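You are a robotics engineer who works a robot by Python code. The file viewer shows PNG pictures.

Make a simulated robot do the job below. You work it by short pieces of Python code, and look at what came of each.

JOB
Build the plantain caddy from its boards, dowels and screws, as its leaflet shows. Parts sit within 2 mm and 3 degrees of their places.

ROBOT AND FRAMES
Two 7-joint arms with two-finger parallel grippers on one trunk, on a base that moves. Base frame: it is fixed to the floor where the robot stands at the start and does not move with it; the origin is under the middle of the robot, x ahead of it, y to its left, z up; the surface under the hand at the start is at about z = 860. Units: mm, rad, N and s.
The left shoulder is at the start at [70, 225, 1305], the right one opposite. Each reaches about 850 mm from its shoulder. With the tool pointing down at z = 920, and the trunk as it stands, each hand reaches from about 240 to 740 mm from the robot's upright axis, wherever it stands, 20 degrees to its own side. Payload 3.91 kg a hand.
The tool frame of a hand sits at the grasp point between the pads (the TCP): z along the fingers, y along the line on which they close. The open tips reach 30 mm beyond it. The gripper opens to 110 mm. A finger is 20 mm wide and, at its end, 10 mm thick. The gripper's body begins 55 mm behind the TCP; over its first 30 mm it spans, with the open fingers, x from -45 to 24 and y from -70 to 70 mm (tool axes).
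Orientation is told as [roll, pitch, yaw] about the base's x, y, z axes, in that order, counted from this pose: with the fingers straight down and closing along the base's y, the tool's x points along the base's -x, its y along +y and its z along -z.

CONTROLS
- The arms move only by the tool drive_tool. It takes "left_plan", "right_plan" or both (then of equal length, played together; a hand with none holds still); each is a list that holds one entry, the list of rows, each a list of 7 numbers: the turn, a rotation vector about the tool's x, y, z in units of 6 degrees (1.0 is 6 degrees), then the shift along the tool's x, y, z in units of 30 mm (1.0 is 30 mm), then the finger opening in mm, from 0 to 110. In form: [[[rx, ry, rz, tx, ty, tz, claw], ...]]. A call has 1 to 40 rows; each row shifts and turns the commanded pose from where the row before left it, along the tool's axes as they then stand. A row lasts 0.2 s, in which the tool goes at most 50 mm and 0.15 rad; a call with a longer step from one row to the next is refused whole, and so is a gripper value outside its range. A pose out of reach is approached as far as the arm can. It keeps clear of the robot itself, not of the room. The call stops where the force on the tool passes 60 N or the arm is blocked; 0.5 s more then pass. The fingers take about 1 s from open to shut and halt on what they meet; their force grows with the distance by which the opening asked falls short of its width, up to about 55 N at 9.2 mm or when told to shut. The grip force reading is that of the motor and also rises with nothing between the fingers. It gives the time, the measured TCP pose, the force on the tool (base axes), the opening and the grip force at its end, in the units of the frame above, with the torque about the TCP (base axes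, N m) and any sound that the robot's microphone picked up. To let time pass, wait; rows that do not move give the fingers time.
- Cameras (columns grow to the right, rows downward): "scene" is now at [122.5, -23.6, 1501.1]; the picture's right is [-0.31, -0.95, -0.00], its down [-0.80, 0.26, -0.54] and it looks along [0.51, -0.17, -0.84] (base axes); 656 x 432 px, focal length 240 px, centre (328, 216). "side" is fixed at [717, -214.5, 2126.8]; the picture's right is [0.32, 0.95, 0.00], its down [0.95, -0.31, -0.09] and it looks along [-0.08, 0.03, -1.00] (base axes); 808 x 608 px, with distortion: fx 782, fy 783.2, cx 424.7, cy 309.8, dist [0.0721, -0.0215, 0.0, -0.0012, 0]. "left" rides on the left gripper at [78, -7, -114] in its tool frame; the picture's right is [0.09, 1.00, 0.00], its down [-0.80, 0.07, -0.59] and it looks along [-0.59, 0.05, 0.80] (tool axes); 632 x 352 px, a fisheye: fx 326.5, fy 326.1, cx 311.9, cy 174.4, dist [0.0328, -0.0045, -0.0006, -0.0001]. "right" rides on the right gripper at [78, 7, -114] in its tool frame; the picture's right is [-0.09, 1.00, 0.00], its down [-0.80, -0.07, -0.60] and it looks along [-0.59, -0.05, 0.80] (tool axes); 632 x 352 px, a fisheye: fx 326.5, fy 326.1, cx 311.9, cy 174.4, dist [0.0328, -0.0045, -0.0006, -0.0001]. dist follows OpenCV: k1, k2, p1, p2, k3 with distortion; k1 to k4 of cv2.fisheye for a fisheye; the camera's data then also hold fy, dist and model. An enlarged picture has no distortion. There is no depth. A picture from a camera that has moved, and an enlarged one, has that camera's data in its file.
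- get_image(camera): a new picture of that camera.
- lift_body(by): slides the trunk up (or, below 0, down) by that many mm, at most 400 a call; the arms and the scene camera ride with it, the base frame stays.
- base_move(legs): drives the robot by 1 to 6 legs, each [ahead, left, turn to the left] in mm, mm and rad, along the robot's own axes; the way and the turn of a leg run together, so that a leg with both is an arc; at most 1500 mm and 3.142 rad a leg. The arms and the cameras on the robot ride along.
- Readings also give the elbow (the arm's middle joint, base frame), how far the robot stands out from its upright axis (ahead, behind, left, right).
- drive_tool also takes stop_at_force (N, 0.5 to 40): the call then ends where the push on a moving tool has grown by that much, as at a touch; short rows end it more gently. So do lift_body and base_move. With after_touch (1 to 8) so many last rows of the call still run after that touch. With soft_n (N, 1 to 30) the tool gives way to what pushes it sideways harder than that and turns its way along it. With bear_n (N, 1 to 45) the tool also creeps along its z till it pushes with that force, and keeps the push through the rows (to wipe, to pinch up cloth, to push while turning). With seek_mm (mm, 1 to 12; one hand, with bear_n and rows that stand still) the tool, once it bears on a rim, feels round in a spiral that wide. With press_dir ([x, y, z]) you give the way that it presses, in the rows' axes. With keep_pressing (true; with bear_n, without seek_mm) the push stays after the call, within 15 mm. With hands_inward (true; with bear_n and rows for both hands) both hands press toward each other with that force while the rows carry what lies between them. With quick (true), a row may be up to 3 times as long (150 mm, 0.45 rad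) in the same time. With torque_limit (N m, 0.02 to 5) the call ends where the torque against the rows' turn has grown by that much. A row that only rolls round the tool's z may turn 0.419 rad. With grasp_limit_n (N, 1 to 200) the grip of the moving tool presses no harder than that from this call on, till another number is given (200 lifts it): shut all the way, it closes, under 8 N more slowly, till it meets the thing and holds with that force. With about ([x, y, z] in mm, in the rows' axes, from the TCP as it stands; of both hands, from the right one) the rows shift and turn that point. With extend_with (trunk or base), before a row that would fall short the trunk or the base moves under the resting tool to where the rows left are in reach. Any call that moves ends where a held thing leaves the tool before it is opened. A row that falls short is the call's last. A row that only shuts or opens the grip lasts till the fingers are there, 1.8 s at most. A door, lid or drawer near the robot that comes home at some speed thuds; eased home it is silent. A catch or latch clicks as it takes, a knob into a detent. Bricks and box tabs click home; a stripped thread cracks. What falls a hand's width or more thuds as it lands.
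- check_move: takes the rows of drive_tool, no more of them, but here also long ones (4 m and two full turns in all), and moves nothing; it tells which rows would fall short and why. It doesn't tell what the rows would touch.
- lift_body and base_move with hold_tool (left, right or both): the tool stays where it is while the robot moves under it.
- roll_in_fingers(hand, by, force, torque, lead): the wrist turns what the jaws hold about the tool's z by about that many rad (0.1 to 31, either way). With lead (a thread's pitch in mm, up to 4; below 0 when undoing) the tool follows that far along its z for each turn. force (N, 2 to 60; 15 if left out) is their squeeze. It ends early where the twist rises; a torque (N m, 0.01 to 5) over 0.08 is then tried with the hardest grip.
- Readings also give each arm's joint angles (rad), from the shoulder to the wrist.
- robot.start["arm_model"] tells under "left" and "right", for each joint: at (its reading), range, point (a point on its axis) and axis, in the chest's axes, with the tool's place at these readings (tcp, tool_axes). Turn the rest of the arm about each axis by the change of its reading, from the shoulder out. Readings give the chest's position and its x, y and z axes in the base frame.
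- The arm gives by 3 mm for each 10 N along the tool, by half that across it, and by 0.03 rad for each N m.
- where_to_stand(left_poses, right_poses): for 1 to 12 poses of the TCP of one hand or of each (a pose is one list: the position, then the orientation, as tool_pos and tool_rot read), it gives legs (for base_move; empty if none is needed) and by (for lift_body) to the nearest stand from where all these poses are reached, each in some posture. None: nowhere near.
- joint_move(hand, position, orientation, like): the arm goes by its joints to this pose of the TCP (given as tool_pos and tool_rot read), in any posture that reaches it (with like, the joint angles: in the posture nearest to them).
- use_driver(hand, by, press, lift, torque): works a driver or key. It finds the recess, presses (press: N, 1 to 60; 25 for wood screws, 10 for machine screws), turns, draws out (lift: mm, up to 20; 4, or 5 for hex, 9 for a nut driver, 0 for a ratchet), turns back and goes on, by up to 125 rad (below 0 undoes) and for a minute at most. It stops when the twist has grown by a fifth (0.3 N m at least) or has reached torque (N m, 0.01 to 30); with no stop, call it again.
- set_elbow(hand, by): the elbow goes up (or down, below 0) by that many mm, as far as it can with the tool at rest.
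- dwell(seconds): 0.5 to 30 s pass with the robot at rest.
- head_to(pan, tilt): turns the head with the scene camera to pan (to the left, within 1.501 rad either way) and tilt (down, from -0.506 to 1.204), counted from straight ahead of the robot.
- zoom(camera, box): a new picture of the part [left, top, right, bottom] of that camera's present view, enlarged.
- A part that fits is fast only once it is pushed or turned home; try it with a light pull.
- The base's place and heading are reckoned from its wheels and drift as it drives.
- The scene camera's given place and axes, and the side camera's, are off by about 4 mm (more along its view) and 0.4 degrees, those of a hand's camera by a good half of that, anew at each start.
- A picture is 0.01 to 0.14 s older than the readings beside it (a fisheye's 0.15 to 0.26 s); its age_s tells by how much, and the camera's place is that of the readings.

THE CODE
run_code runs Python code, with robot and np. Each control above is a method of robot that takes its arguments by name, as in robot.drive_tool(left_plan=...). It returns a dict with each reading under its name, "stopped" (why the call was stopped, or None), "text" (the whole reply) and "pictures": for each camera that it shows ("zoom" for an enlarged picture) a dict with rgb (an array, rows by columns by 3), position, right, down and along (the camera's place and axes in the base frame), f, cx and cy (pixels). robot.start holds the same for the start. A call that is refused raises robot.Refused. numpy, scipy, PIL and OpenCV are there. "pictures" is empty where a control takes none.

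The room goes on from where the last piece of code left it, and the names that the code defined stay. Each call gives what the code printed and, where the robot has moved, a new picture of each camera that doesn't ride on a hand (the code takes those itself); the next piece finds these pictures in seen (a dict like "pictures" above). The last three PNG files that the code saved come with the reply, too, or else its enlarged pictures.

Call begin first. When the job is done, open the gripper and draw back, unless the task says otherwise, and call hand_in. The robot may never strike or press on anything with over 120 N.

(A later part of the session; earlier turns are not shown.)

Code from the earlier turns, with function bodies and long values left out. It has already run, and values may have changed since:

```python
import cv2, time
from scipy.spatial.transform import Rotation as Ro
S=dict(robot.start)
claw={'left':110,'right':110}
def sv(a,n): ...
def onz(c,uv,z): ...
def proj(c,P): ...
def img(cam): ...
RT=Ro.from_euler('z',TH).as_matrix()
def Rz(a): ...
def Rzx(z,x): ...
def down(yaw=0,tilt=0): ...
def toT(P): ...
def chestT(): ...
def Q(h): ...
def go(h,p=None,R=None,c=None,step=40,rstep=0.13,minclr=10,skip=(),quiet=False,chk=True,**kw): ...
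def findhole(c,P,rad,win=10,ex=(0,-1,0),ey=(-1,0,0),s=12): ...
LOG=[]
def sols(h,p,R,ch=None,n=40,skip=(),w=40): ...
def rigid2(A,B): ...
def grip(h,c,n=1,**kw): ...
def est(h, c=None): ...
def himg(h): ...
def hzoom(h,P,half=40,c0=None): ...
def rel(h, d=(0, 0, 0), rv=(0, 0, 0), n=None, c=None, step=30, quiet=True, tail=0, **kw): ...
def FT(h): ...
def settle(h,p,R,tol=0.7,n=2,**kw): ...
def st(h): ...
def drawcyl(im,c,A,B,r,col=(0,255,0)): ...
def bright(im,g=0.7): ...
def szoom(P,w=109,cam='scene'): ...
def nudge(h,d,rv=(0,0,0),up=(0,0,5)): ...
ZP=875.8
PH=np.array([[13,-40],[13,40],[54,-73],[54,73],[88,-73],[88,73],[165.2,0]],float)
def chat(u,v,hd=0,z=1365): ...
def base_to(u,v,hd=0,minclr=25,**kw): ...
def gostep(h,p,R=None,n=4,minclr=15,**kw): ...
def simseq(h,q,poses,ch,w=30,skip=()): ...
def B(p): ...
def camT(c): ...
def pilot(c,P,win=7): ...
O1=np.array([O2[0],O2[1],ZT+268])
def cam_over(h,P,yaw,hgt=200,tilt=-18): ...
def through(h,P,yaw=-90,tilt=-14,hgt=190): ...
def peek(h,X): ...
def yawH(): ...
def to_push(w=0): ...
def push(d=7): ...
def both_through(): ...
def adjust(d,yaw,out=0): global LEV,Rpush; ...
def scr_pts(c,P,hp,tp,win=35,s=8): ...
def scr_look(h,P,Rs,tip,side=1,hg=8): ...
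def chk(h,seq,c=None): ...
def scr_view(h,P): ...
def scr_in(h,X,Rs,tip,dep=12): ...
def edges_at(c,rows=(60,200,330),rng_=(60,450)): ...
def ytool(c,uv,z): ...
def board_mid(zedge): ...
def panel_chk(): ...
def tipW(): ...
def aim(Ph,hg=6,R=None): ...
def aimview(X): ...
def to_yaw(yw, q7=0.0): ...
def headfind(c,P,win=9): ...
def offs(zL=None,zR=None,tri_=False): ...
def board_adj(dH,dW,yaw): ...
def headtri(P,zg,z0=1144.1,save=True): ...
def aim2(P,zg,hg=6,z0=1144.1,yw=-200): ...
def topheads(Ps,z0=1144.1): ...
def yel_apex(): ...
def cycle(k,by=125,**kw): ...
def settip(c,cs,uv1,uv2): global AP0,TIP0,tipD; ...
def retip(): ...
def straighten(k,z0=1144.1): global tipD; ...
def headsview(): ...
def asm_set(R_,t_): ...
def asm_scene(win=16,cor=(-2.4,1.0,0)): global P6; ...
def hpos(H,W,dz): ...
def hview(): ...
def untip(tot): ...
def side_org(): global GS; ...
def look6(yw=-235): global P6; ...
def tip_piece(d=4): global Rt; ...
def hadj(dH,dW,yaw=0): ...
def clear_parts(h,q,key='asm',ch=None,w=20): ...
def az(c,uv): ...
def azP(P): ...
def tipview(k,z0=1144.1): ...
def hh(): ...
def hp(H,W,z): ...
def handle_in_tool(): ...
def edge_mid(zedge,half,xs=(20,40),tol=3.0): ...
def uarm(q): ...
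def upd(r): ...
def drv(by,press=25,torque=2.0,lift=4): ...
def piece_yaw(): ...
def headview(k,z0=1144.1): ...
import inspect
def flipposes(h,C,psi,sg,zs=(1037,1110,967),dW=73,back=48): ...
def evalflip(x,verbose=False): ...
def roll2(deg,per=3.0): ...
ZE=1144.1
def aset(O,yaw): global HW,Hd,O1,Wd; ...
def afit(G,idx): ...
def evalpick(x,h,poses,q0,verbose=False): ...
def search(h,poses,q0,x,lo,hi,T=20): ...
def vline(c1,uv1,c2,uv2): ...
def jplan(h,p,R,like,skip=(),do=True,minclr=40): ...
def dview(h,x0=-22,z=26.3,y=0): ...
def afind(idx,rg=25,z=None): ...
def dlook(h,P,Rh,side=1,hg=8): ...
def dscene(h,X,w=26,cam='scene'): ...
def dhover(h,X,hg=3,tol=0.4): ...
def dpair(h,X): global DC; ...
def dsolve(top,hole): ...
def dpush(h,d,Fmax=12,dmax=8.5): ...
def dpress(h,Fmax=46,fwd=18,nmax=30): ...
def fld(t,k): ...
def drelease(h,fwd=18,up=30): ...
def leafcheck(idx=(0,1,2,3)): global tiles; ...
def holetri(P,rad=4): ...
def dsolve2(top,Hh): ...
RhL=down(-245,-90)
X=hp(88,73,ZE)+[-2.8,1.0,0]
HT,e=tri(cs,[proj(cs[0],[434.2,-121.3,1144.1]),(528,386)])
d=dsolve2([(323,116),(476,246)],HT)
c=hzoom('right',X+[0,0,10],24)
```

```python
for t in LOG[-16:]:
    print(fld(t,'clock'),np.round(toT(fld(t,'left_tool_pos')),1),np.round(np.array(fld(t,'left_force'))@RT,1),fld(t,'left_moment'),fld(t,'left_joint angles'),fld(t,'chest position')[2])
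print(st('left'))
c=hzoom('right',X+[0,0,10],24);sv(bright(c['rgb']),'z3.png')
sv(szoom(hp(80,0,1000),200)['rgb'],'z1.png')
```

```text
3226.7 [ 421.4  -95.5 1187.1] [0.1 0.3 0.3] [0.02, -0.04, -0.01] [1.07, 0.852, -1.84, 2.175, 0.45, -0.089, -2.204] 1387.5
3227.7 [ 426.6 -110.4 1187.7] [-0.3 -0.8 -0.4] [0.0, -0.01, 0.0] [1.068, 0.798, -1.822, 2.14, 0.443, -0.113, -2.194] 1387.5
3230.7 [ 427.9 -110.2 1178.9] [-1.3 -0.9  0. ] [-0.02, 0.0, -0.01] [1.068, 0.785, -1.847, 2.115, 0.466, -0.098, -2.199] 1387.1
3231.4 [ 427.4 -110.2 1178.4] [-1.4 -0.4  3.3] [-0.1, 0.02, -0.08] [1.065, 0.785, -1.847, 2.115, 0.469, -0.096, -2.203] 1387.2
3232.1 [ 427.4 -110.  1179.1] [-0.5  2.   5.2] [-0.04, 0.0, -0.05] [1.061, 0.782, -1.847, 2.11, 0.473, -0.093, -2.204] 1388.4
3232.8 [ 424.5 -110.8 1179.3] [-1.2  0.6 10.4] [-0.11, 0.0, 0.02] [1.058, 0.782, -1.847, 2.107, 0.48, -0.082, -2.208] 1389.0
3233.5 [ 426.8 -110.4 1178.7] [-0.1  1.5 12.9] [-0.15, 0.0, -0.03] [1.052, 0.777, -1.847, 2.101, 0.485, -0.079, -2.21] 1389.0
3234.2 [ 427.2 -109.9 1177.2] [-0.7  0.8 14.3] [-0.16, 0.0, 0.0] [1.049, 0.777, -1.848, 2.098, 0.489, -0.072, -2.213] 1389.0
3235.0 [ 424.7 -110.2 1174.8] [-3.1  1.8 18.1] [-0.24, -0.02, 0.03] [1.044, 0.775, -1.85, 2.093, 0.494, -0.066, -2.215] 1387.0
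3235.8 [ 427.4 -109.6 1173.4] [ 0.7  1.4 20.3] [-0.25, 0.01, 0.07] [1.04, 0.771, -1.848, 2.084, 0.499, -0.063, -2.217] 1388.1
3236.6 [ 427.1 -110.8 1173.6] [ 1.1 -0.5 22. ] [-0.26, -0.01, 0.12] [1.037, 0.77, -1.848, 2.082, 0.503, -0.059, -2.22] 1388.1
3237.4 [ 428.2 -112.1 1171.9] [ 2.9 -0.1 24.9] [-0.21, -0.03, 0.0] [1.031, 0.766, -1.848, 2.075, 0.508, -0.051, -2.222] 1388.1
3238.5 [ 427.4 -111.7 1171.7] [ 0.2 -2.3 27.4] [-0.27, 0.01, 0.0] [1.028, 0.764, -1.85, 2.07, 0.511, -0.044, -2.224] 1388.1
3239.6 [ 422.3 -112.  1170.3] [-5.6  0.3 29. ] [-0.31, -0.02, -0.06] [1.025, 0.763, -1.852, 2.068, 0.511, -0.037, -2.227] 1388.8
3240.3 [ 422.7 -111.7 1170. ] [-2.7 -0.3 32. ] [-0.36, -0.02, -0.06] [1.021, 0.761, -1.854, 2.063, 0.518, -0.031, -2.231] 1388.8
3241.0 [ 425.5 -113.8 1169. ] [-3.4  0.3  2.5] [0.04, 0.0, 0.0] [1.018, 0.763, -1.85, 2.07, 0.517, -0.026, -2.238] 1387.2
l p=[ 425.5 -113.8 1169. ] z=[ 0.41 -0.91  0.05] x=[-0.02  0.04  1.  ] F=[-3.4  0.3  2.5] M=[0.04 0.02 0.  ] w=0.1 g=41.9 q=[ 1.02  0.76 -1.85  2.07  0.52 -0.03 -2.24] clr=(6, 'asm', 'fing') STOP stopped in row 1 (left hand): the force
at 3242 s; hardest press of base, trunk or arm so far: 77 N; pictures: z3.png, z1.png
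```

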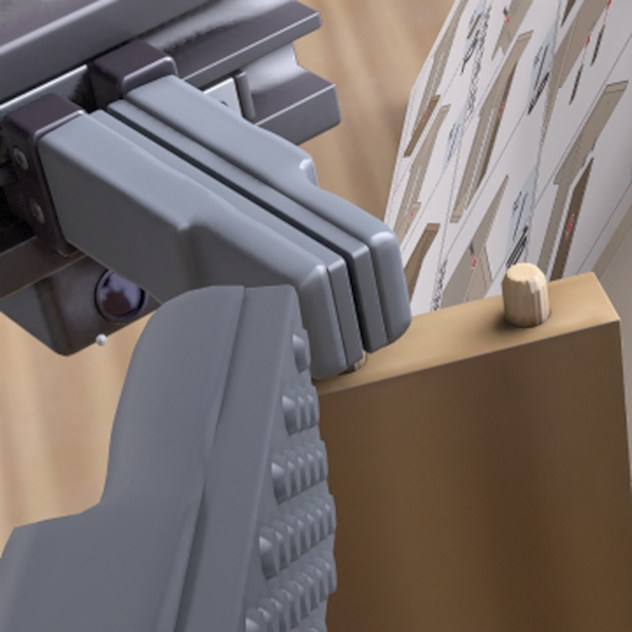

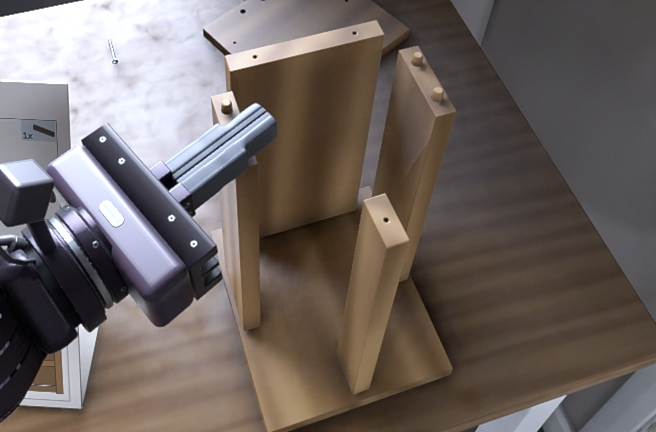

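```python
rel('left',[-2,0.5,0.7],n=2,tail=3);print(st('left'))
rel('left',[-0.5,0,4],n=4,tail=3);print(st('left'))
rel('left',[0,0,20],n=4,tail=1)
rel('left',est('left')[1][:,2]*-50,n=3,tail=2);print(st('left'))
c=hzoom('right',X+[0,0,10],24);sv(bright(c['rgb']),'z3.png')
afind([0,1,6])
c=szoom(hp(71,73,ZE+5),40);im=bright(c['rgb'])
for H,hh in((54,9.2),(88,15)): Xs=hp(H,73,ZE);drawcyl(im,c,Xs,Xs+[0,0,hh],4)
sv(im,'z1.png')
```

```text
>> stops so far: 2, the hardest at 73 N
l p=[ 421.2 -111.7 1168.6] z=[ 0.41 -0.91  0.04] x=[-0.02  0.04  1.  ] F=[-0.1 -0.2 -0.1] M=[ 0.03 -0.03 -0.01] w=0.1 g=0.1 q=[ 1.01  0.77 -1.85  2.08  0.52 -0.03 -2.25] clr=(6, 'asm', 'fing')
  >> stops so far: 2, the hardest at 73 N
l p=[ 422.2 -112.  1172.5] z=[ 0.41 -0.91  0.04] x=[-0.02  0.04  1.  ] F=[ 0.1 -0.   0.2] M=[ 0.02  0.01 -0.03] w=0.1 g=0.1 q=[ 1.02  0.77 -1.85  2.09  0.51 -0.04 -2.24] clr=(11, 'asm', 'fing')
  >> stops so far: 2, the hardest at 73 N
  >> stops so far: 2, the hardest at 73 N
l p=[ 401.1  -67.  1190.9] z=[ 0.41 -0.91  0.04] x=[-0.02  0.04  1.  ] F=[-0.2  0.2 -0.1] M=[-0.01 -0.02 -0.02] w=0.1 g=0.0 q=[ 1.03  0.97 -1.87  2.24  0.49  0.02 -2.27] clr=(31, 'asm', 'fing')
shift [1.33 1.33 0.  ] -1.0 [(np.float64(1.65), np.float64(0.19)), (np.float64(1.7), np.float64(0.14)), (np.float64(1.67), np.float64(0.12))]
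O [ 523.82 -192.87 1144.1 ] yaw 0.06 resid(H,W) [[0.31, 0.16], [-0.45, 0.04], [0.14, -0.2]]
at 3248 s; hardest press of base, trunk or arm so far: 77 N; pictures: scene, side, z3.png, z0.png, z1.png
```

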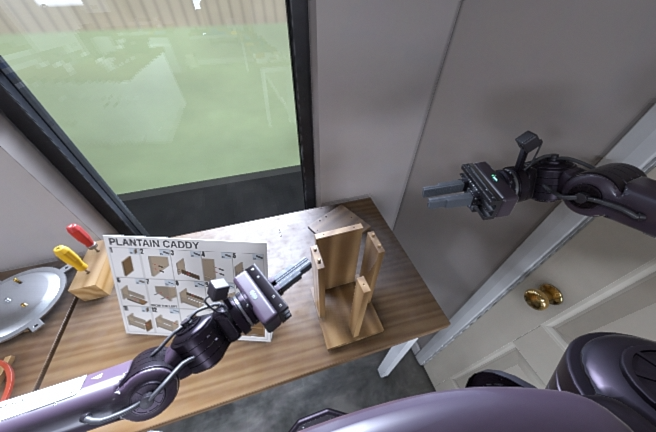

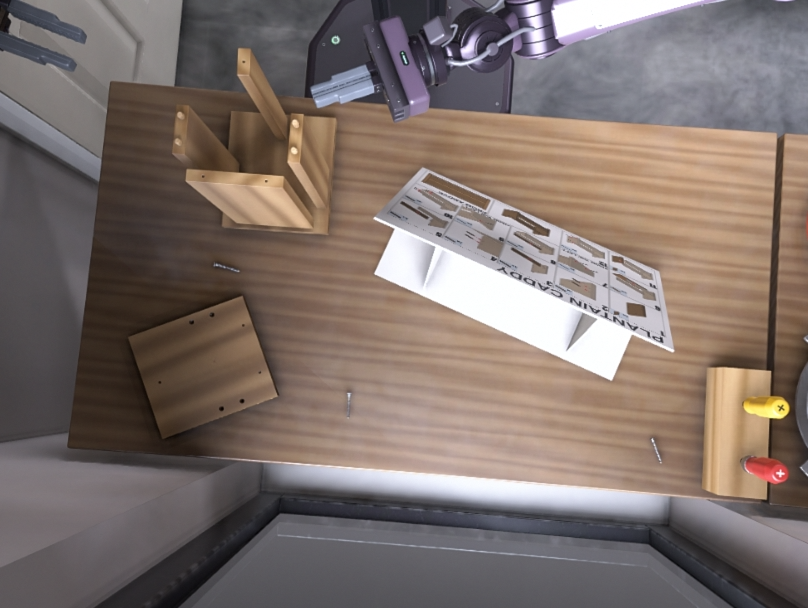

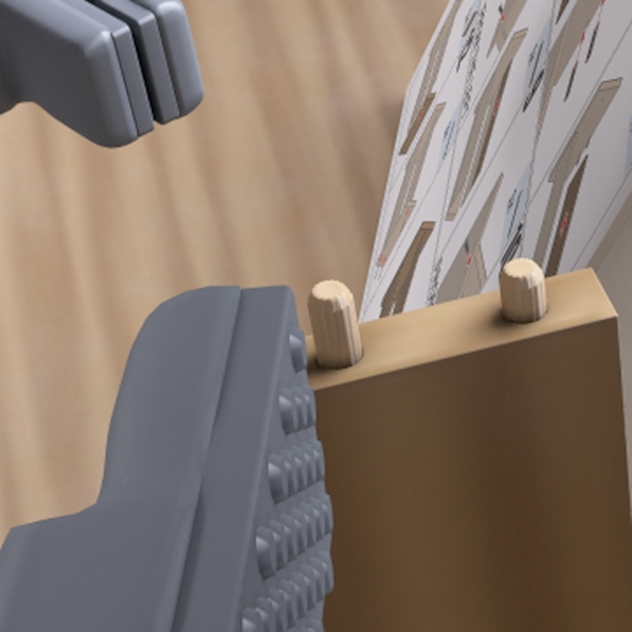

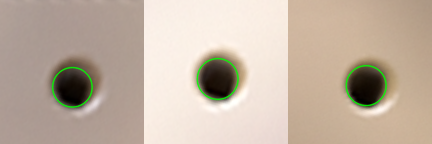

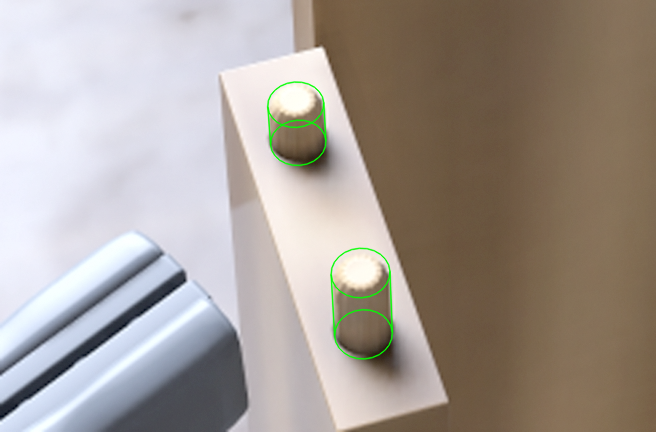

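```python
src=inspect.getsource(upd).replace("'stops so far: 1'","'stops so far: 2, the hardest at 73 N'");exec(src)
grip('left',4);grip('left',0)
Xd=hp(88,73,ZE)+[-2.8,1.0,0];pt=np.array([-10,-5,6.])
go('left',Xd+[0,0,32]-RhL@pt,RhL,minclr=-5);settle('left',Xd+[0,0,22]-RhL@pt,RhL)
h='left';r=rel(h,[0,0,-12],n=12,stop_at_force=3);assert r['stopped']
zf=lambda:(lambda p,R:(p+R@pt)-Xd)(*est(h))
for i in range(24):
    F=FT(h);cor=np.r_[np.clip(F[:2]/12,-.3,.3),0]*(np.abs(F)>1.5)
    rel(h,cor+[0,0,-min(2.0,max(0.7,(49.5-F[2])/3.5))],n=2,tail=3);F=FT(h);print(S['clock'],zf(),F)
    if F[2]>47.5 or np.hypot(*F[:2])>6: break
for k in range(4):
    F=FT(h);rel(h,np.r_[np.clip(F[:2]/7,-1,1),max(F[2],0)/3.2/(4-k)],n=1,tail=2)
rel(h,[0,0,25],n=3,tail=1);rel('left',est('left')[1][:,2]*-60,n=3,tail=2)
c=hzoom('right',X+[0,0,10],24);sv(bright(c['rgb']),'z3.png')
```

```text
l p=[ 424.6 -114.8 1186.6] z=[ 0.42 -0.91  0.01] x=[-0.    0.01  1.  ] F=[-0.8 -0.9  0.6] M=[0.01 0.04 0.01] w=0.0 g=42.2 q=[ 1.05  0.78 -1.83  2.13  0.46 -0.11 -2.21] clr=(24, 'asm', 'fing')
3254.6 [-0.53  0.07 13.93] [-0.33 -0.1   3.08]
3255.7 [-0.32  0.59 13.66] [-0.17  0.72  7.52]
3256.8 [-0.27  0.38 13.78] [-0.16  0.83 10.42]
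3258.0 [-0.92 -0.44 13.56] [-0.89 -0.44 13.25]
3259.5 [-0.15 -1.23 13.53] [-1.1  -1.75 14.72]
3260.6 [-1.54 -0.31 11.95] [-2.17  0.26 18.32]
3262.2 [-2.25 -0.74 11.02] [-2.75  0.19 18.81]
3263.6 [-2.   -0.99 10.78] [-2.42  0.73 22.54]
3265.1 [-2.26  1.26 10.14] [-2.39  2.22 25.3 ]
3266.4 [ 1.37  3.12 10.55] [ 0.13  2.97 28.17]
3267.8 [ 0.67 -0.57 10.7 ] [ 2.67  1.46 32.43]
3269.0 [ 0.08  0.98 10.19] [ 0.5   0.72 35.13]
3270.5 [-2.16 -2.26  8.4 ] [-3.65 -0.39 35.43]
3271.9 [0.32 1.27 9.17] [ 1.28  1.39 38.67]
3273.3 [-3.03 -1.89  8.4 ] [-0.9   1.24 41.76]
3274.7 [-3.33 -1.05  8.12] [-3.44  2.66 43.71]
3276.2 [-3.19 -0.78  8.72] [-1.29  1.19 47.44]
3277.7 [-2.5  -1.41  7.93] [ 0.28  0.25 47.77]
  >> stops so far: 3, the hardest at 81 N | stopped in row 2 (left hand): the force on the tool passed its limit at 81 N (the readings are from after the stop); the commanded pose is now the measured one
Traceback (most recent call last):
  File "code295", line 12, in <module>
    F=FT(h);rel(h,np.r_[np.clip(F[:2]/7,-1,1),max(F[2],0)/3.2/(4-k)],n=1,tail=2)
            ~~~^^^^^^^^^^^^^^^^^^^^^^^^^^^^^^^^^^^^^^^^^^^^^^^^^^^^^^^^^^^^^^^^^
  File "code21", line 33, in rel
    if r['stopped'] and 'stop_at_force' not in kw and 'bear_n' not in kw: raise Stop(r['stopped'])
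                                                                          ^^^^^^^^^^^^^^^^^^^^^^^^
Stop: stopped in row 2 (left hand): the force on the tool passed its limit at 81 N (the readings are from after the stop); the commanded pose is now the measured one
at 3279 s; hardest force stop 81 N; hardest press of base, trunk or arm so far: 77 N; pictures: scene, side
```

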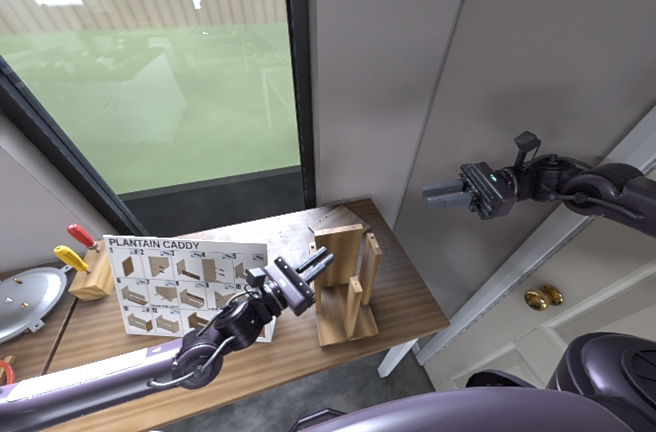

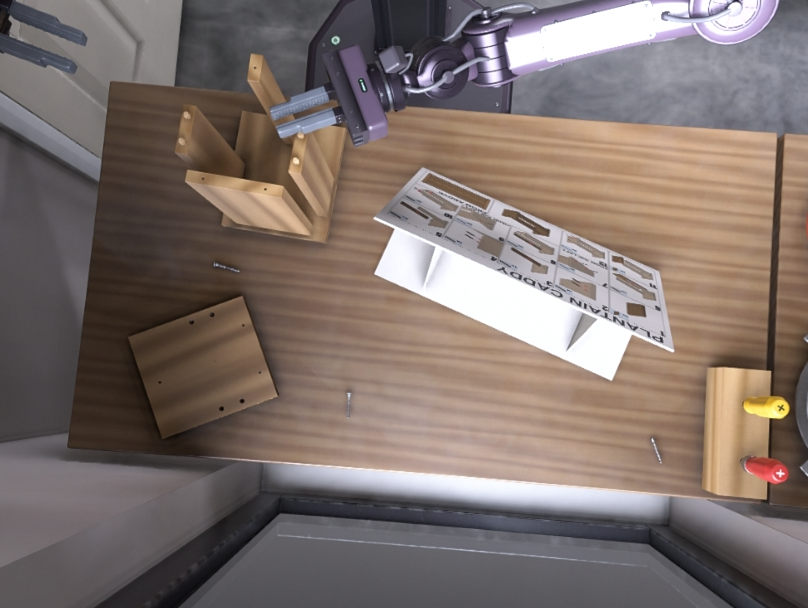

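```python
for t in LOG[-5:]:
    print(fld(t,'clock'),np.round(toT(fld(t,'left_tool_pos')),1),np.round(np.array(fld(t,'left_force'))@RT,1),fld(t,'left_moment'),fld(t,'left_gripper_width'),fld(t,'left_grasp_force'))
print(st('left'));print(LOG[-1][-700:])
c=hzoom('right',X+[0,0,10],34);sv(bright(c['rgb']),'z3.png')
sv(szoom(hp(80,0,1000),200)['rgb'],'z1.png')
sv(szoom(hp(80,73,ZE),90,'side')['rgb'],'z2.png')
```

```text
3273.3 [ 422.4 -117.1 1162.7] [-0.  -2.4 40.5] [-0.36, -0.28, 0.01] 0.0 42.0
3274.7 [ 422.2 -116.9 1162.7] [ 0.8  0.8 45.8] [-0.63, -0.37, 0.26] 0.0 42.3
3276.2 [ 422.7 -115.8 1163.3] [-0.4  1.  45.6] [-0.38, -0.37, -0.21] 0.0 42.1
3277.7 [ 423.2 -116.2 1162.3] [-1.3  1.8 48.5] [-0.36, -0.28, -0.18] 0.0 42.1
3278.5 [ 428.3 -117.5 1163.4] [-0.   0.8  1.3] [0.01, -0.04, 0.0] 14.0 0.0
l p=[ 428.3 -117.5 1163.4] z=[ 0.41 -0.91  0.06] x=[-0.04  0.05  1.  ] F=[-0.   0.8  1.3] M=[ 0.03 -0.03  0.  ] w=14.0 g=0.0 q=[ 0.98  0.74 -1.83  2.04  0.53 -0.01 -2.28] clr=(0, 'asm', 'fing') STOP stopped in row 2 (left hand): the force 
int angles: [1.222, 1.888, -1.405, 1.953, -0.209, 1.22, -1.941]
right_elbow: [-214.8, -494.0, 1422.3]
left joints allow a turn about the tool's z of: [0.873, -5.934]
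trunk travel left (down, up): [-886.0, 54.0]
robot x, y, heading: [-5.5, -19.7, -0.419]
stands out: [443.0, 265.0, 482.0, 574.0]
chest position: [0.6, -24.5, 1390.3]
chest axes: [[0.9132, -0.4075, -0.0036], [0.4075, 0.9132, 0.0011], [0.0028, -0.0024, 1.0]]
head pan, tilt: [-0.298, 0.798]
hardest press of base, trunk or arm so far: 77 N
stops so far: 3, the hardest at 81 N
stopped in row 2 (left hand): the force on the tool passed its limit at 81 N (the readings are from after the stop); the commanded pose is now the measured one
at 3279 s; hardest press of base, trunk or arm so far: 77 N; pictures: z3.png, z1.png, z2.png
```

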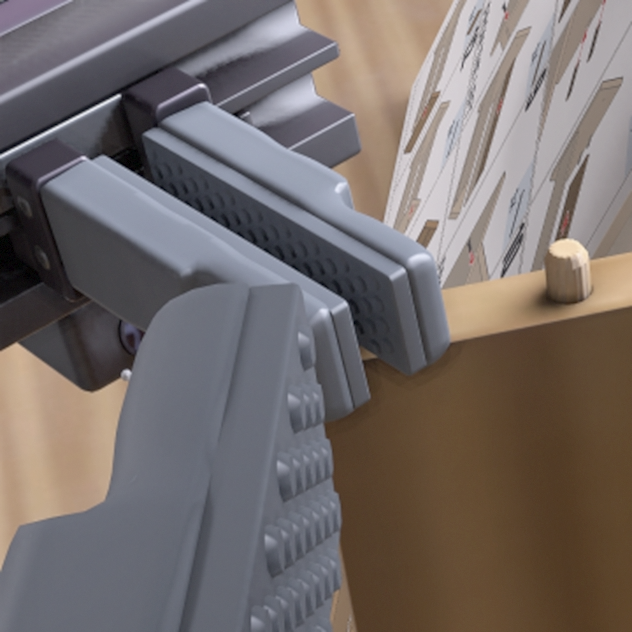

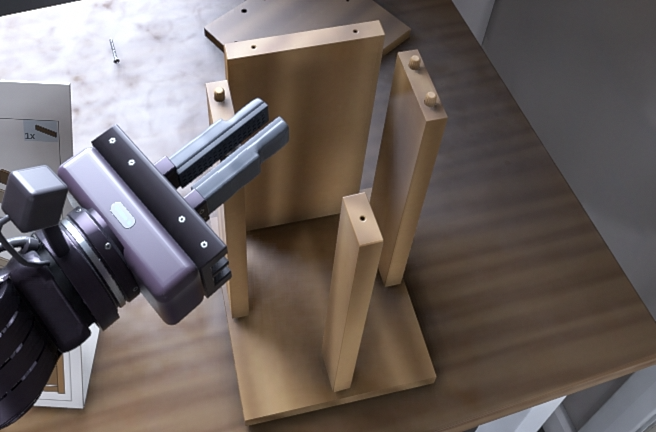

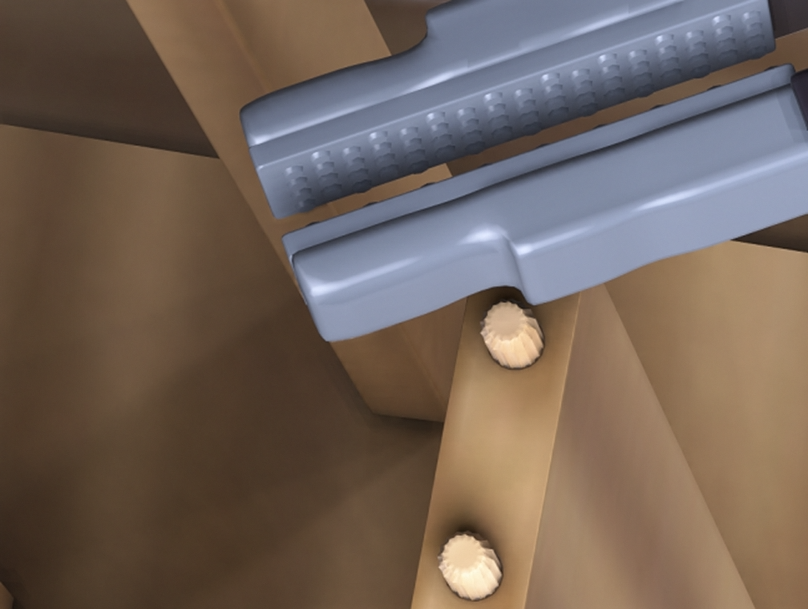

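```python
src=inspect.getsource(upd) if False else src.replace("'stops so far: 2, the hardest at 73 N'","'stops so far: 3, the hardest at 81 N'");exec(src)
claw['left']=14
rel('left',[0,0,30],n=5,tail=1);rel('left',est('left')[1][:,2]*-70+[0,0,30],n=4,tail=2)
aset(O1+[5,3,0],-7)
afind([0,1,6])
ims=[]
for W in(73,-73):
    c=szoom(hp(71,W,ZE+5),40);im=bright(c['rgb'])
    for H in(54,88): Xs=hp(H,W,ZE);drawcyl(im,c,Xs,Xs+[0,0,9.2],4)
    ims.append(im)
sv(np.hstack(ims),'z1.png')
c=hzoom('right',hp(71,73,ZE+5),24);sv(bright(c['rgb']),'z3.png')
```

```text
shift [ 1.67 -6.33  0.  ] 1.5 [(np.float64(1.63), np.float64(0.18)), (np.float64(1.72), np.float64(0.13)), (np.float64(1.65), np.float64(0.1))]
O [ 530.2  -194.31 1144.1 ] yaw -5.55 resid(H,W) [[0.09, 0.12], [-0.63, 0.07], [0.54, -0.19]]
at 3282 s; hardest press of base, trunk or arm so far: 77 N; pictures: scene, side, z0.png, z1.png, z3.png
```

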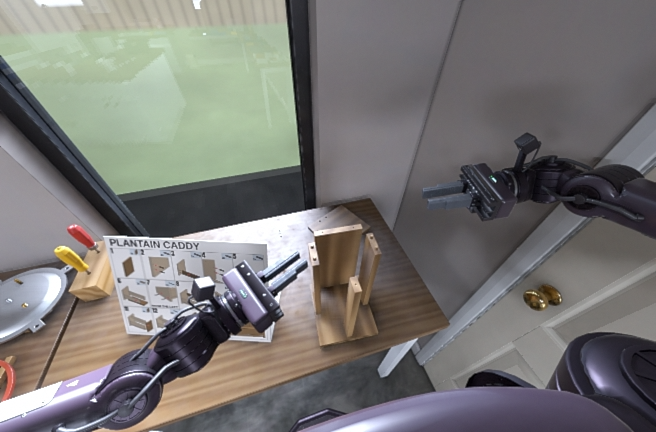

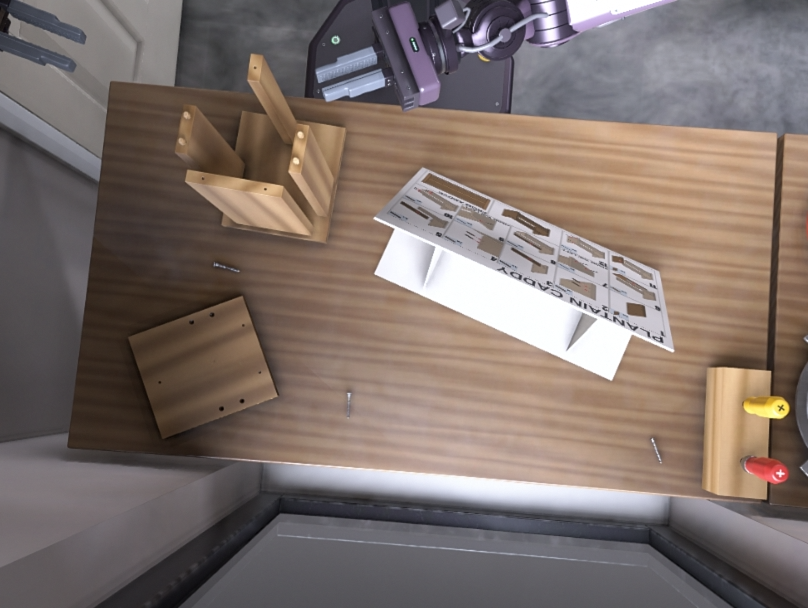

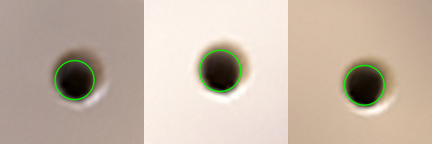

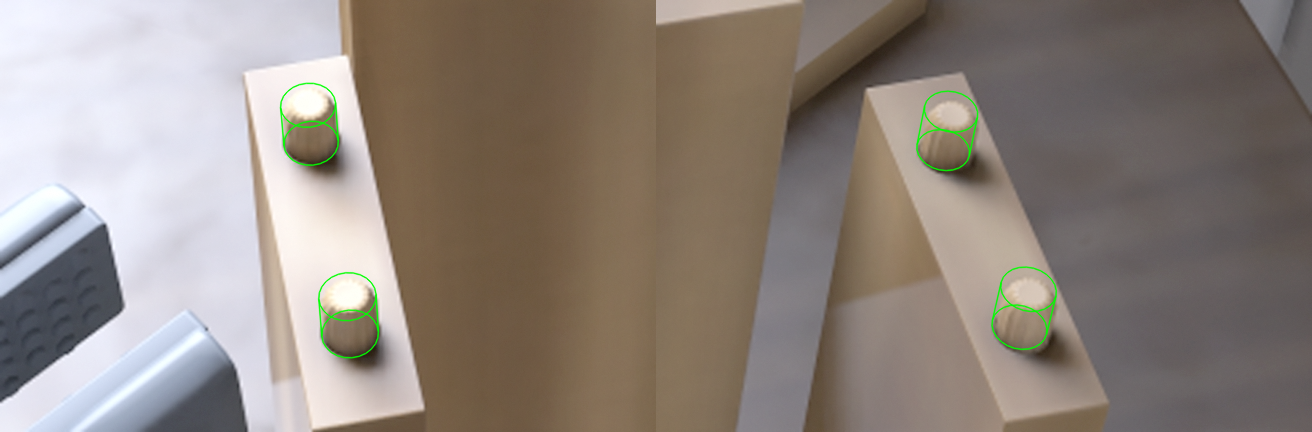

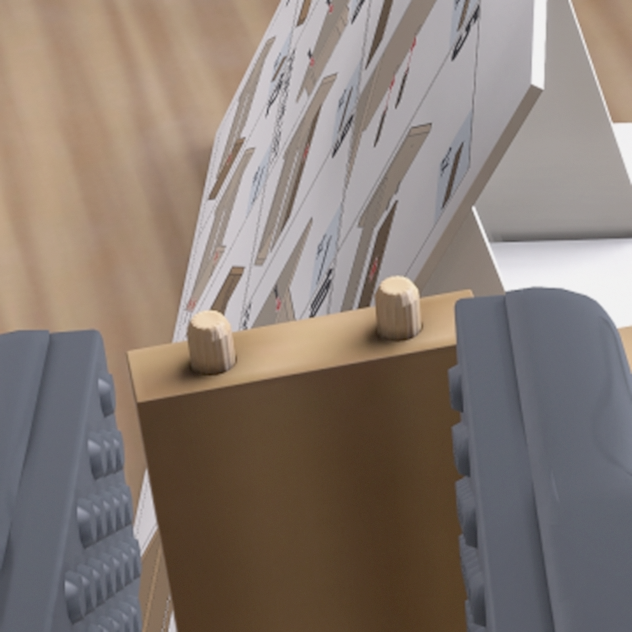

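```python
c0=camT(img('side'));Hs=onz(c0,[(243,326),(256,373),(212,315),(242,401),(191,322),(221,408),(159,382)],ZP)
def pfit(cam,Hs,idx=range(7),z=ZP):
    res=[findhole(szoom(P,40,cam),P,4 if 2<=i<=5 else 2.2,7) for i,P in zip(idx,Hs)];G=np.array([r[0] for r in res]);sv(np.hstack([r[3] for r in res]),'z0.png')
    best_=None
    for sg in(1,-1):
        A=PH[list(idx)][:,:2]*[1,sg];R_,t_=rigid2(A,G);e=np.abs((A@R_[:2,:2].T+t_[:2])-G[:,:2]).max()
        if best_ is None or e<best_[0]: best_=(e,sg,R_,t_)
    e,sg,R_,t_=best_;cen=R_@[93.8,0,0]+t_;print('panel centre',cen,'H dir',round(np.rad2deg(np.arctan2(R_[1,0],R_[0,0])),2),'err',round(e,2),sg);return cen,R_
cenB,RB=pfit('side',Hs)
print([np.round(cenB+RB@[a,b,0]) for a in(-95.2,95.2) for b in(-85.3,85.3)])
zT=ZP+30
for y0 in(-22,68,158):
    Pq=[((752,-281,zT),down(y0),('table',)),((735,-395,zT),down(y0+22),('table',)),((560,-400,zT),down(y0+22),('table',)),((380,-400,zT),down(y0+22),('table',))]
    x=search('right',Pq,[1.5,0.3,-2,1,-1,0.5,2.3-np.deg2rad(y0)],[120,-40,0,1350],[0,-150,-30,1200],[175,200,40,1434],T=10)
```

```text
panel centre [ 751.08 -275.57    0.  ] H dir -65.6 err 0.36 1
[array([ 634., -224.,    0.]), array([ 789., -154.,    0.]), array([ 713., -397.,    0.]), array([ 868., -327.,    0.])]
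[ 172.  132.   12. 1340.] (51, (51, 'asm', 'body', 2), np.float64(0.41), np.float64(0.0))
right 0 [ 1.45  1.02 -2.08  1.03 -1.01  0.25  2.26] (67, 'asm', 'fore') 0.0
right 1 [ 1.36  1.03 -2.11  0.7  -0.98  0.45  1.61] (59, 'asm', 'fore') 0.0
right 2 [ 1.36  1.68 -2.    1.49 -0.94  0.07  1.6 ] (51, 'asm', 'body') 0.0
right 3 [ 1.21  2.15 -2.1   1.86 -0.73 -0.02  1.42] (56, 'asm', 'body') 0.0
[ 104. -127.   40. 1424.] (70, (70, 'asm', 'wrist', 2), np.float64(0.37), np.float64(0.0))
right 0 [ 1.2   1.15 -2.02  1.16 -0.78  0.15  1.18] (90, 'backR', 'body') 0.0
right 1 [ 1.11  1.35 -2.03  1.16 -0.68  0.23  0.64] (104, 'backR', 'body') 0.0
right 2 [ 0.92  1.68 -2.04  1.79 -0.46 -0.13  0.7 ] (70, 'asm', 'wrist') 0.0
right 3 [ 0.53  1.66 -2.2   2.1   0.1  -0.45  0.6 ] (78, 'asm', 'wrist') 0.0
[ 175.   52.    6. 1432.] (51, (51, 'asm', 'body', 2), np.float64(0.4), np.float64(0.0))
right 0 [ 1.25  0.61 -2.11  0.79 -0.85  0.27 -0.73] (64, 'backR', 'cam') 0.0
right 1 [ 1.2   0.7  -2.16  0.61 -0.79  0.44 -1.29] (75, 'backR', 'cam') 0.0
right 2 [ 1.11  1.31 -1.97  1.47 -0.73 -0.03 -1.31] (51, 'asm', 'body') 0.0
right 3 [ 0.84  1.66 -2.04  1.86 -0.38 -0.21 -1.43] (56, 'asm', 'body') 0.0
at 3282 s; hardest press of base, trunk or arm so far: 77 N; pictures: z0.png
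```

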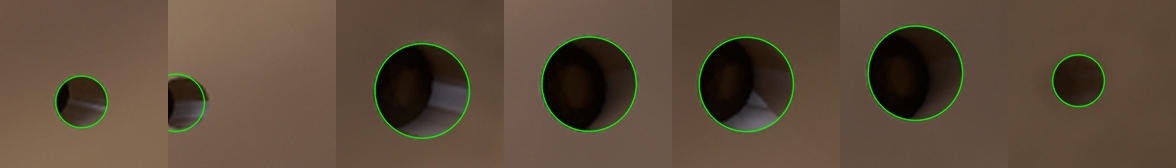

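```python
Pq=[((752,-281,zT),down(114),('table',)),((735,-395,zT),down(90),('table',)),((560,-400,zT),down(90),('table',)),((345,-400,zT),down(90),('table',))]
x=search('right',Pq,[1.5,0.3,-2,1,-1,0.5,0.5],[104,-100,35,1400],[0,-150,-30,1200],[175,200,40,1434],T=15)
Rp=Rzx([1,0,0],[0,1,0])
Pq=[((200,-431,868),Rp,('table',)),((263,-431,868),Rp,('table',)),((263,-431,900),Rp,('table',))]
x2=search('right',Pq,[0.5,0.5,-1.5,1.5,0,0.0,-1.5],[-180,-100,0,1300],[-400,-250,-40,1100],[0,200,40,1434],T=15)
sv(img('scene')['rgb'],'a.png')
```

```text
[ 157.    3.    8. 1376.] (70, (70, 'asm', 'wrist', 2), np.float64(0.37), np.float64(0.0))
right 0 [ 1.41  0.66 -2.12  1.   -0.94  0.23  0.16] (85, 'asm', 'fore') 0.0
right 1 [ 1.32  0.85 -2.    0.89 -0.98  0.23  0.29] (103, 'asm', 'fore') 0.0
right 2 [ 1.23  1.41 -1.92  1.68 -0.9  -0.12  0.38] (70, 'asm', 'wrist') 0.0
right 3 [ 0.93  1.88 -2.08  2.15 -0.47 -0.34  0.14] (73, 'wall', 'upper') 0.0
[-231.  200.   14. 1244.] (np.float64(35.31017042318418), (133, 'knob', 'blk', 2), np.float64(0.18), np.float64(0.0))
right 0 [-0.59  1.02 -0.46  0.73  1.29  0.4  -2.79] (164, 'wall', 'wrist') 0.0
right 1 [-0.33  1.03 -0.61  0.62  1.18  0.42 -2.79] (145, 'knob', 'body') 0.0
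right 2 [-0.47  1.19 -0.68  0.8   1.25  0.21 -2.75] (133, 'knob', 'blk') 0.0
at 3282 s; hardest press of base, trunk or arm so far: 77 N; pictures: a.png
```

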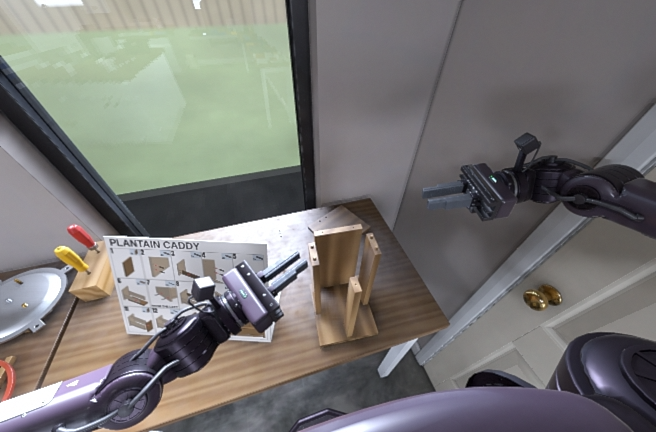

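```python
Rp=Rzx([1,0,0],[0,-1,0]);Rf=Rzx([0,1,0],[-1,0,0])
Pq=[((200,-431,868),Rp,('table',)),((263,-431,868),Rp,('table',)),((240,-420,950),Rp,('table',)),((380,-410,1100),Rzx([1,0,-1],[0,-1,0]),()),((400,-410,1120),down(90),())]
x2=search('right',Pq,[0.2,0.6,-1.2,1.5,0.3,0.0,0.0],[-180,-100,0,1300],[-400,-250,-40,1150],[0,200,40,1434],T=20)
Pq=[((400,-410,1120),down(90),()),((400,-410,1120),down(0),()),((405,-370,1220),Rzx([0,1,-1],[-1,0,0]),()),((405,-250,1190),Rf,('asm',)),((405,-245,1152),Rf,('asm',))]
x3=search('right',Pq,[1.5,0.6,-2,1.5,-1,0.0,0.5],[-20,-20,0,1400],[-400,-250,-40,1150],[170,200,40,1434],T=20)
sv(img('scene')['rgb'],'a.png')
```

```text
[  -1.   44.   15. 1434.] (np.float64(44.096834591082334), (94, 'asm', 'blk', 3), np.float64(0.22), np.float64(0.0))
right 0 [-0.45  0.24  0.41  0.33  0.73  1.6  -0.46] (113, 'wall', 'cam') 0.0
right 1 [-0.42  0.27  0.27  0.42  0.83  1.42 -0.39] (113, 'wall', 'cam') 0.0
right 2 [-0.86  0.4  -0.07  1.    1.24  0.92 -0.15] (117, 'knob', 'cam') 0.0
right 3 [-0.81  2.22 -1.18  2.1   1.2  -0.38  0.35] (94, 'asm', 'blk') 0.0
right 4 [-0.24  2.35 -0.83  1.98 -0.32  0.36  0.67] (96, 'asm', 'blk') 0.0
[ 170.  -30.  -40. 1434.] (np.float64(32.85145134850249), (38, 'wall', 'upper', 2), np.float64(0.16), np.float64(0.0))
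right 0 [ 1.76  0.67 -1.98  1.95 -1.25  0.04  0.56] (49, 'wall', 'upper') 0.0
right 1 [ 1.7   0.68 -1.9   1.94 -1.3   0.01  2.11] (46, 'wall', 'upper') 0.0
right 2 [ 1.7   0.84 -1.78  1.76 -1.22  0.83  1.89] (38, 'wall', 'upper') 0.0
right 3 [ 1.13  0.79 -1.6   1.71 -0.78  1.18  2.03] (53, 'wall', 'upper') 0.0
right 4 [ 1.1   0.73 -1.66  1.62 -0.79  1.18  1.93] (59, 'wall', 'upper') 0.0
at 3282 s; hardest press of base, trunk or arm so far: 77 N; pictures: a.png
```

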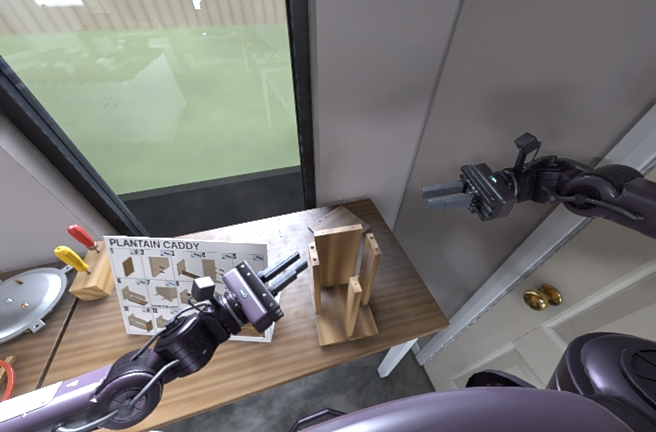

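```python
Rp=Rzx([1,0,0],[0,1,0]);Rf=Rzx([0,1,0],[1,0,0])
def rollseq(p):
    out=[(p+[-60,0,0],Rp),(p,Rp),(p+[-10,0,40],Rp),(p+[20,20,230],Rp)]
    for a in(60,120,180): out.append((p+[20,20,230],Ro.from_rotvec([-np.deg2rad(a),0,0]).as_matrix()@Rp))
    out+=[(p+[40,20,340],out[-1][1]),(np.array([330,-400,1230]),Rz(45)@out[-1][1]),(np.array([400,-340,1220]),Rz(85)@out[-1][1])];return out
sq=rollseq(np.array([263,-431,868.]))
for b in[(-200,-100,0,1300),(-200,-60,-10,1300),(-250,-100,-10,1250),(-150,-40,-15,1350),(-200,-40,-20,1380)]:
    ch=chat(*b)
    for m,q,c in [s for s in sols('right',*sq[0],ch,n=14,skip=('table',)) if s[1][6]>0][:3]:
        r=simseq('right',q,sq[1:],ch,30,('table',));print(b,round(m,2),q,c,'->',r[1:],r[0])
sv(img('scene')['rgb'],'a.png')
```

```text
(-200, -100, 0, 1300) 0.61 [-0.54  0.7  -0.46  1.64  0.8   0.36  2.29] (71, 'wall', 'upper') -> (np.float64(0.135), (-43, 'wall', 'upper'), np.float64(0.02)) [-1.13  2.36  0.28  1.21  1.45  0.75  0.81]
(-200, -100, 0, 1300) 0.34 [-0.29  0.89 -0.9   1.58  1.13  0.18  2.48] (33, 'wall', 'upper') -> (np.float64(0.135), (-43, 'wall', 'upper'), np.float64(0.02)) [-1.13  2.36  0.28  1.21  1.45  0.75  0.81]
(-200, -100, 0, 1300) 0.15 [2.82 2.27 2.29 1.58 1.1  0.2  2.46] (36, 'wall', 'upper') -> (np.float64(0.635), (-43, 'wall', 'upper'), np.float64(0.02)) [2.95 0.99 2.55 1.96 1.11 0.78 0.31]
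(-200, -60, -10, 1300) 0.68 [-0.47  0.41 -0.07  1.6   0.1   0.47  1.95] (164, 'wall', 'wrist') -> (np.float64(0.0), (-3, 'wall', 'upper'), np.float64(0.26)) [ 1.51  0.62 -1.53  0.74 -0.84  1.53 -0.87]
(-200, -60, -10, 1300) 0.54 [-0.16  0.86 -0.87  1.52  0.88  0.27  2.46] (78, 'wall', 'upper') -> (np.float64(0.0), (-10, 'wall', 'upper'), np.float64(0.26)) [ 1.5   0.65 -1.52  0.78 -0.75  1.51 -0.78]
(-200, -60, -10, 1300) 0.49 [-0.43  0.08  0.3   1.58 -0.45  0.43  1.59] (161, 'wall', 'fore') -> (np.float64(0.0), (14, 'wall', 'upper'), np.float64(0.25)) [ 1.52  0.6  -1.55  0.7  -0.91  1.55 -0.94]
(-250, -100, -10, 1250) 0.79 [-0.34  0.56 -0.34  1.72  0.35  0.24  2.06] (108, 'wall', 'upper') -> (np.float64(0.0), (-35, 'wall', 'upper'), np.float64(0.34)) [ 1.6   0.38 -1.58  0.46 -0.68  1.59 -0.66]
(-250, -100, -10, 1250) 0.65 [-0.41  0.25 -0.    1.73 -0.07  0.27  1.78] (164, 'wall', 'wrist') -> (np.float64(0.0), (-21, 'wall', 'upper'), np.float64(0.34)) [ 1.6   0.36 -1.6   0.41 -0.73  1.62 -0.71]
(-250, -100, -10, 1250) 0.02 [2.95 2.38 2.49 1.7  0.64 0.16 2.24] (57, 'wall', 'upper') -> (np.float64(0.417), (-50, 'wall', 'upper'), np.float64(0.02)) [ 1.59  0.05  1.26  0.12  0.87 -1.98  2.29]
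(-150, -40, -15, 1350) 0.73 [-0.42  0.39 -0.09  1.4  -0.02  0.65  1.87] (164, 'wall', 'wrist') -> (np.float64(0.0), (24, 'wall', 'upper'), np.float64(0.26)) [ 1.43  0.63 -1.55  0.84 -0.85  1.52 -0.97]
(-150, -40, -15, 1350) 0.43 [-0.06  0.78 -1.04  1.28  0.97  0.4   2.58] (116, 'wall', 'upper') -> (np.float64(0.0), (13, 'wall', 'upper'), np.float64(0.27)) [ 1.41  0.67 -1.54  0.9  -0.68  1.5  -0.82]
(-150, -40, -15, 1350) 0.35 [-0.26 -0.05  0.59  1.29 -0.95  0.41  1.22] (151, 'wall', 'fore') -> (np.float64(0.0), (25, 'wall', 'fore'), np.float64(0.26)) [ 1.45  0.59 -1.58  0.77 -0.98  1.56 -1.1 ]
(-200, -40, -20, 1380) 0.8 [-0.09  0.4  -0.41  1.11  0.15  0.67  1.99] (164, 'wall', 'wrist') -> (np.float64(0.027), (35, 'wall', 'upper'), np.float64(0.02)) [ 1.33  0.08 -1.63  0.05  0.    1.86 -0.25]
(-200, -40, -20, 1380) 0.66 [-0.13  0.25 -0.09  1.1  -0.28  0.65  1.65] (164, 'wall', 'wrist') -> (np.float64(0.032), (33, 'wall', 'fore'), np.float64(0.02)) [ 1.33  0.08 -1.63  0.05  0.    1.86 -0.25]
(-200, -40, -20, 1380) 0.56 [ 0.08  0.54 -0.91  1.03  0.69  0.55  2.44] (164, 'wall', 'wrist') -> (np.float64(0.032), (24, 'wall', 'upper'), np.float64(0.02)) [ 1.33  0.08 -1.63  0.05  0.    1.86 -0.25]
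at 3282 s; hardest press of base, trunk or arm so far: 77 N; pictures: a.png
```

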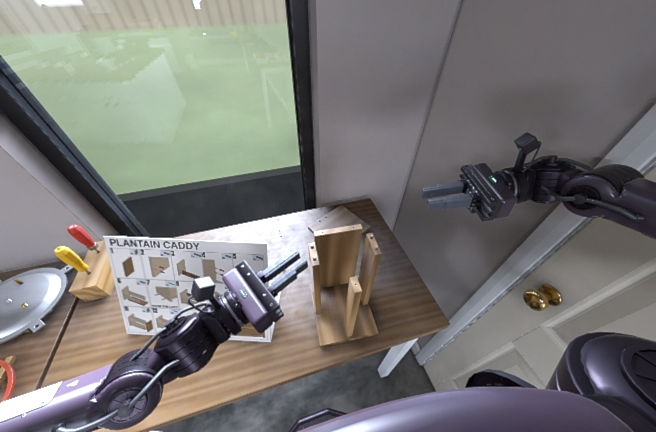

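```python
go('left',B((330,300,1260)),down(-255,-85))
base_to(152,0,8)
upd(robot.head_to(pan=-0.6,tilt=0.85))
seq=[(np.array([680,-320,1230.]),down(235,-50)),(np.array([720,-300,1100.]),down(200,-10)),(np.array([735,-290,1020.]),down(150)),(np.array([745,-283,970.]),down(114))]
print(chk('right',seq),simseq('right',Q('right'),seq,chestT(),100))
for p,R in seq: gostep('right',p,R,n=1,minclr=25,c=100)
c=himg('right');im=c['rgb'].copy()
for i in range(7): cv2.circle(im,tuple(np.int32(proj(c,cenB+RB@[PH[i][0]-93.8,PH[i][1],ZP]))),3,(255,0,0),1)
sv(cv2.resize(im,None,fx=2,fy=2),'a.png')
```

```text
l p=[ 343.1  275.1 1259.3] z=[ 0.27 -0.96 -0.09] x=[ 0.02 -0.09  1.  ] F=[0.8 0.2 0.2] M=[0.02 0.01 0.03] w=14.0 g=0.0 q=[ 1.19  2.08 -1.66  2.17 -0.01  1.19 -2.04] clr=(276, 'leaf', 'fing')
base [158.2  -1.3   8. ] (43, 'wall', 'upper', 'right') None
(26, 'every row is in reach') (array([ 1.32,  0.8 , -1.71,  1.09, -1.21, -0.01,  0.02]), np.float64(0.0), (70, 'wall', 'upper'), np.float64(0.04))
r p=[ 681.1 -320.5 1228.4] z=[ 0.44  0.63 -0.64] x=[0.37 0.53 0.77] F=[0.2 0.2 0.3] M=[-0.01 -0.    0.03] w=100.3 g=0.1 q=[ 0.99  1.78 -1.04  1.9  -0.7   0.56 -1.96] clr=(69, 'wall', 'upper')
r p=[ 721.3 -301.1 1100.5] z=[ 0.16  0.06 -0.98] x=[0.93 0.34 0.17] F=[-0.3 -0.3 -0.6] M=[-0.    0.01 -0.01] w=100.3 g=0.0 q=[ 1.17  1.14 -1.14  1.57 -1.46 -0.19 -1.41] clr=(120, 'backR', 'cam')
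r p=[ 734.2 -287.9 1021. ] z=[ 0.  0. -1.] x=[ 0.87 -0.5   0.  ] F=[-0.1 -0.5 -0.7] M=[0.03 0.   0.  ] w=100.3 g=0.1 q=[ 1.39  0.92 -1.63  1.28 -1.33 -0.05 -0.55] clr=(91, 'backR', 'cam')
r p=[ 744.5 -284.2  969.8] z=[-0.   -0.01 -1.  ] x=[ 0.41 -0.91  0.01] F=[ 0.8 -0.4  0. ] M=[-0.01 -0.03 -0.03] w=100.3 g=0.0 q=[ 1.25  0.82 -1.55  1.11 -1.27 -0.1  -0.01] clr=(101, 'backR', 'body')
at 3295 s; hardest press of base, trunk or arm so far: 77 N; pictures: scene, side, a.png
```

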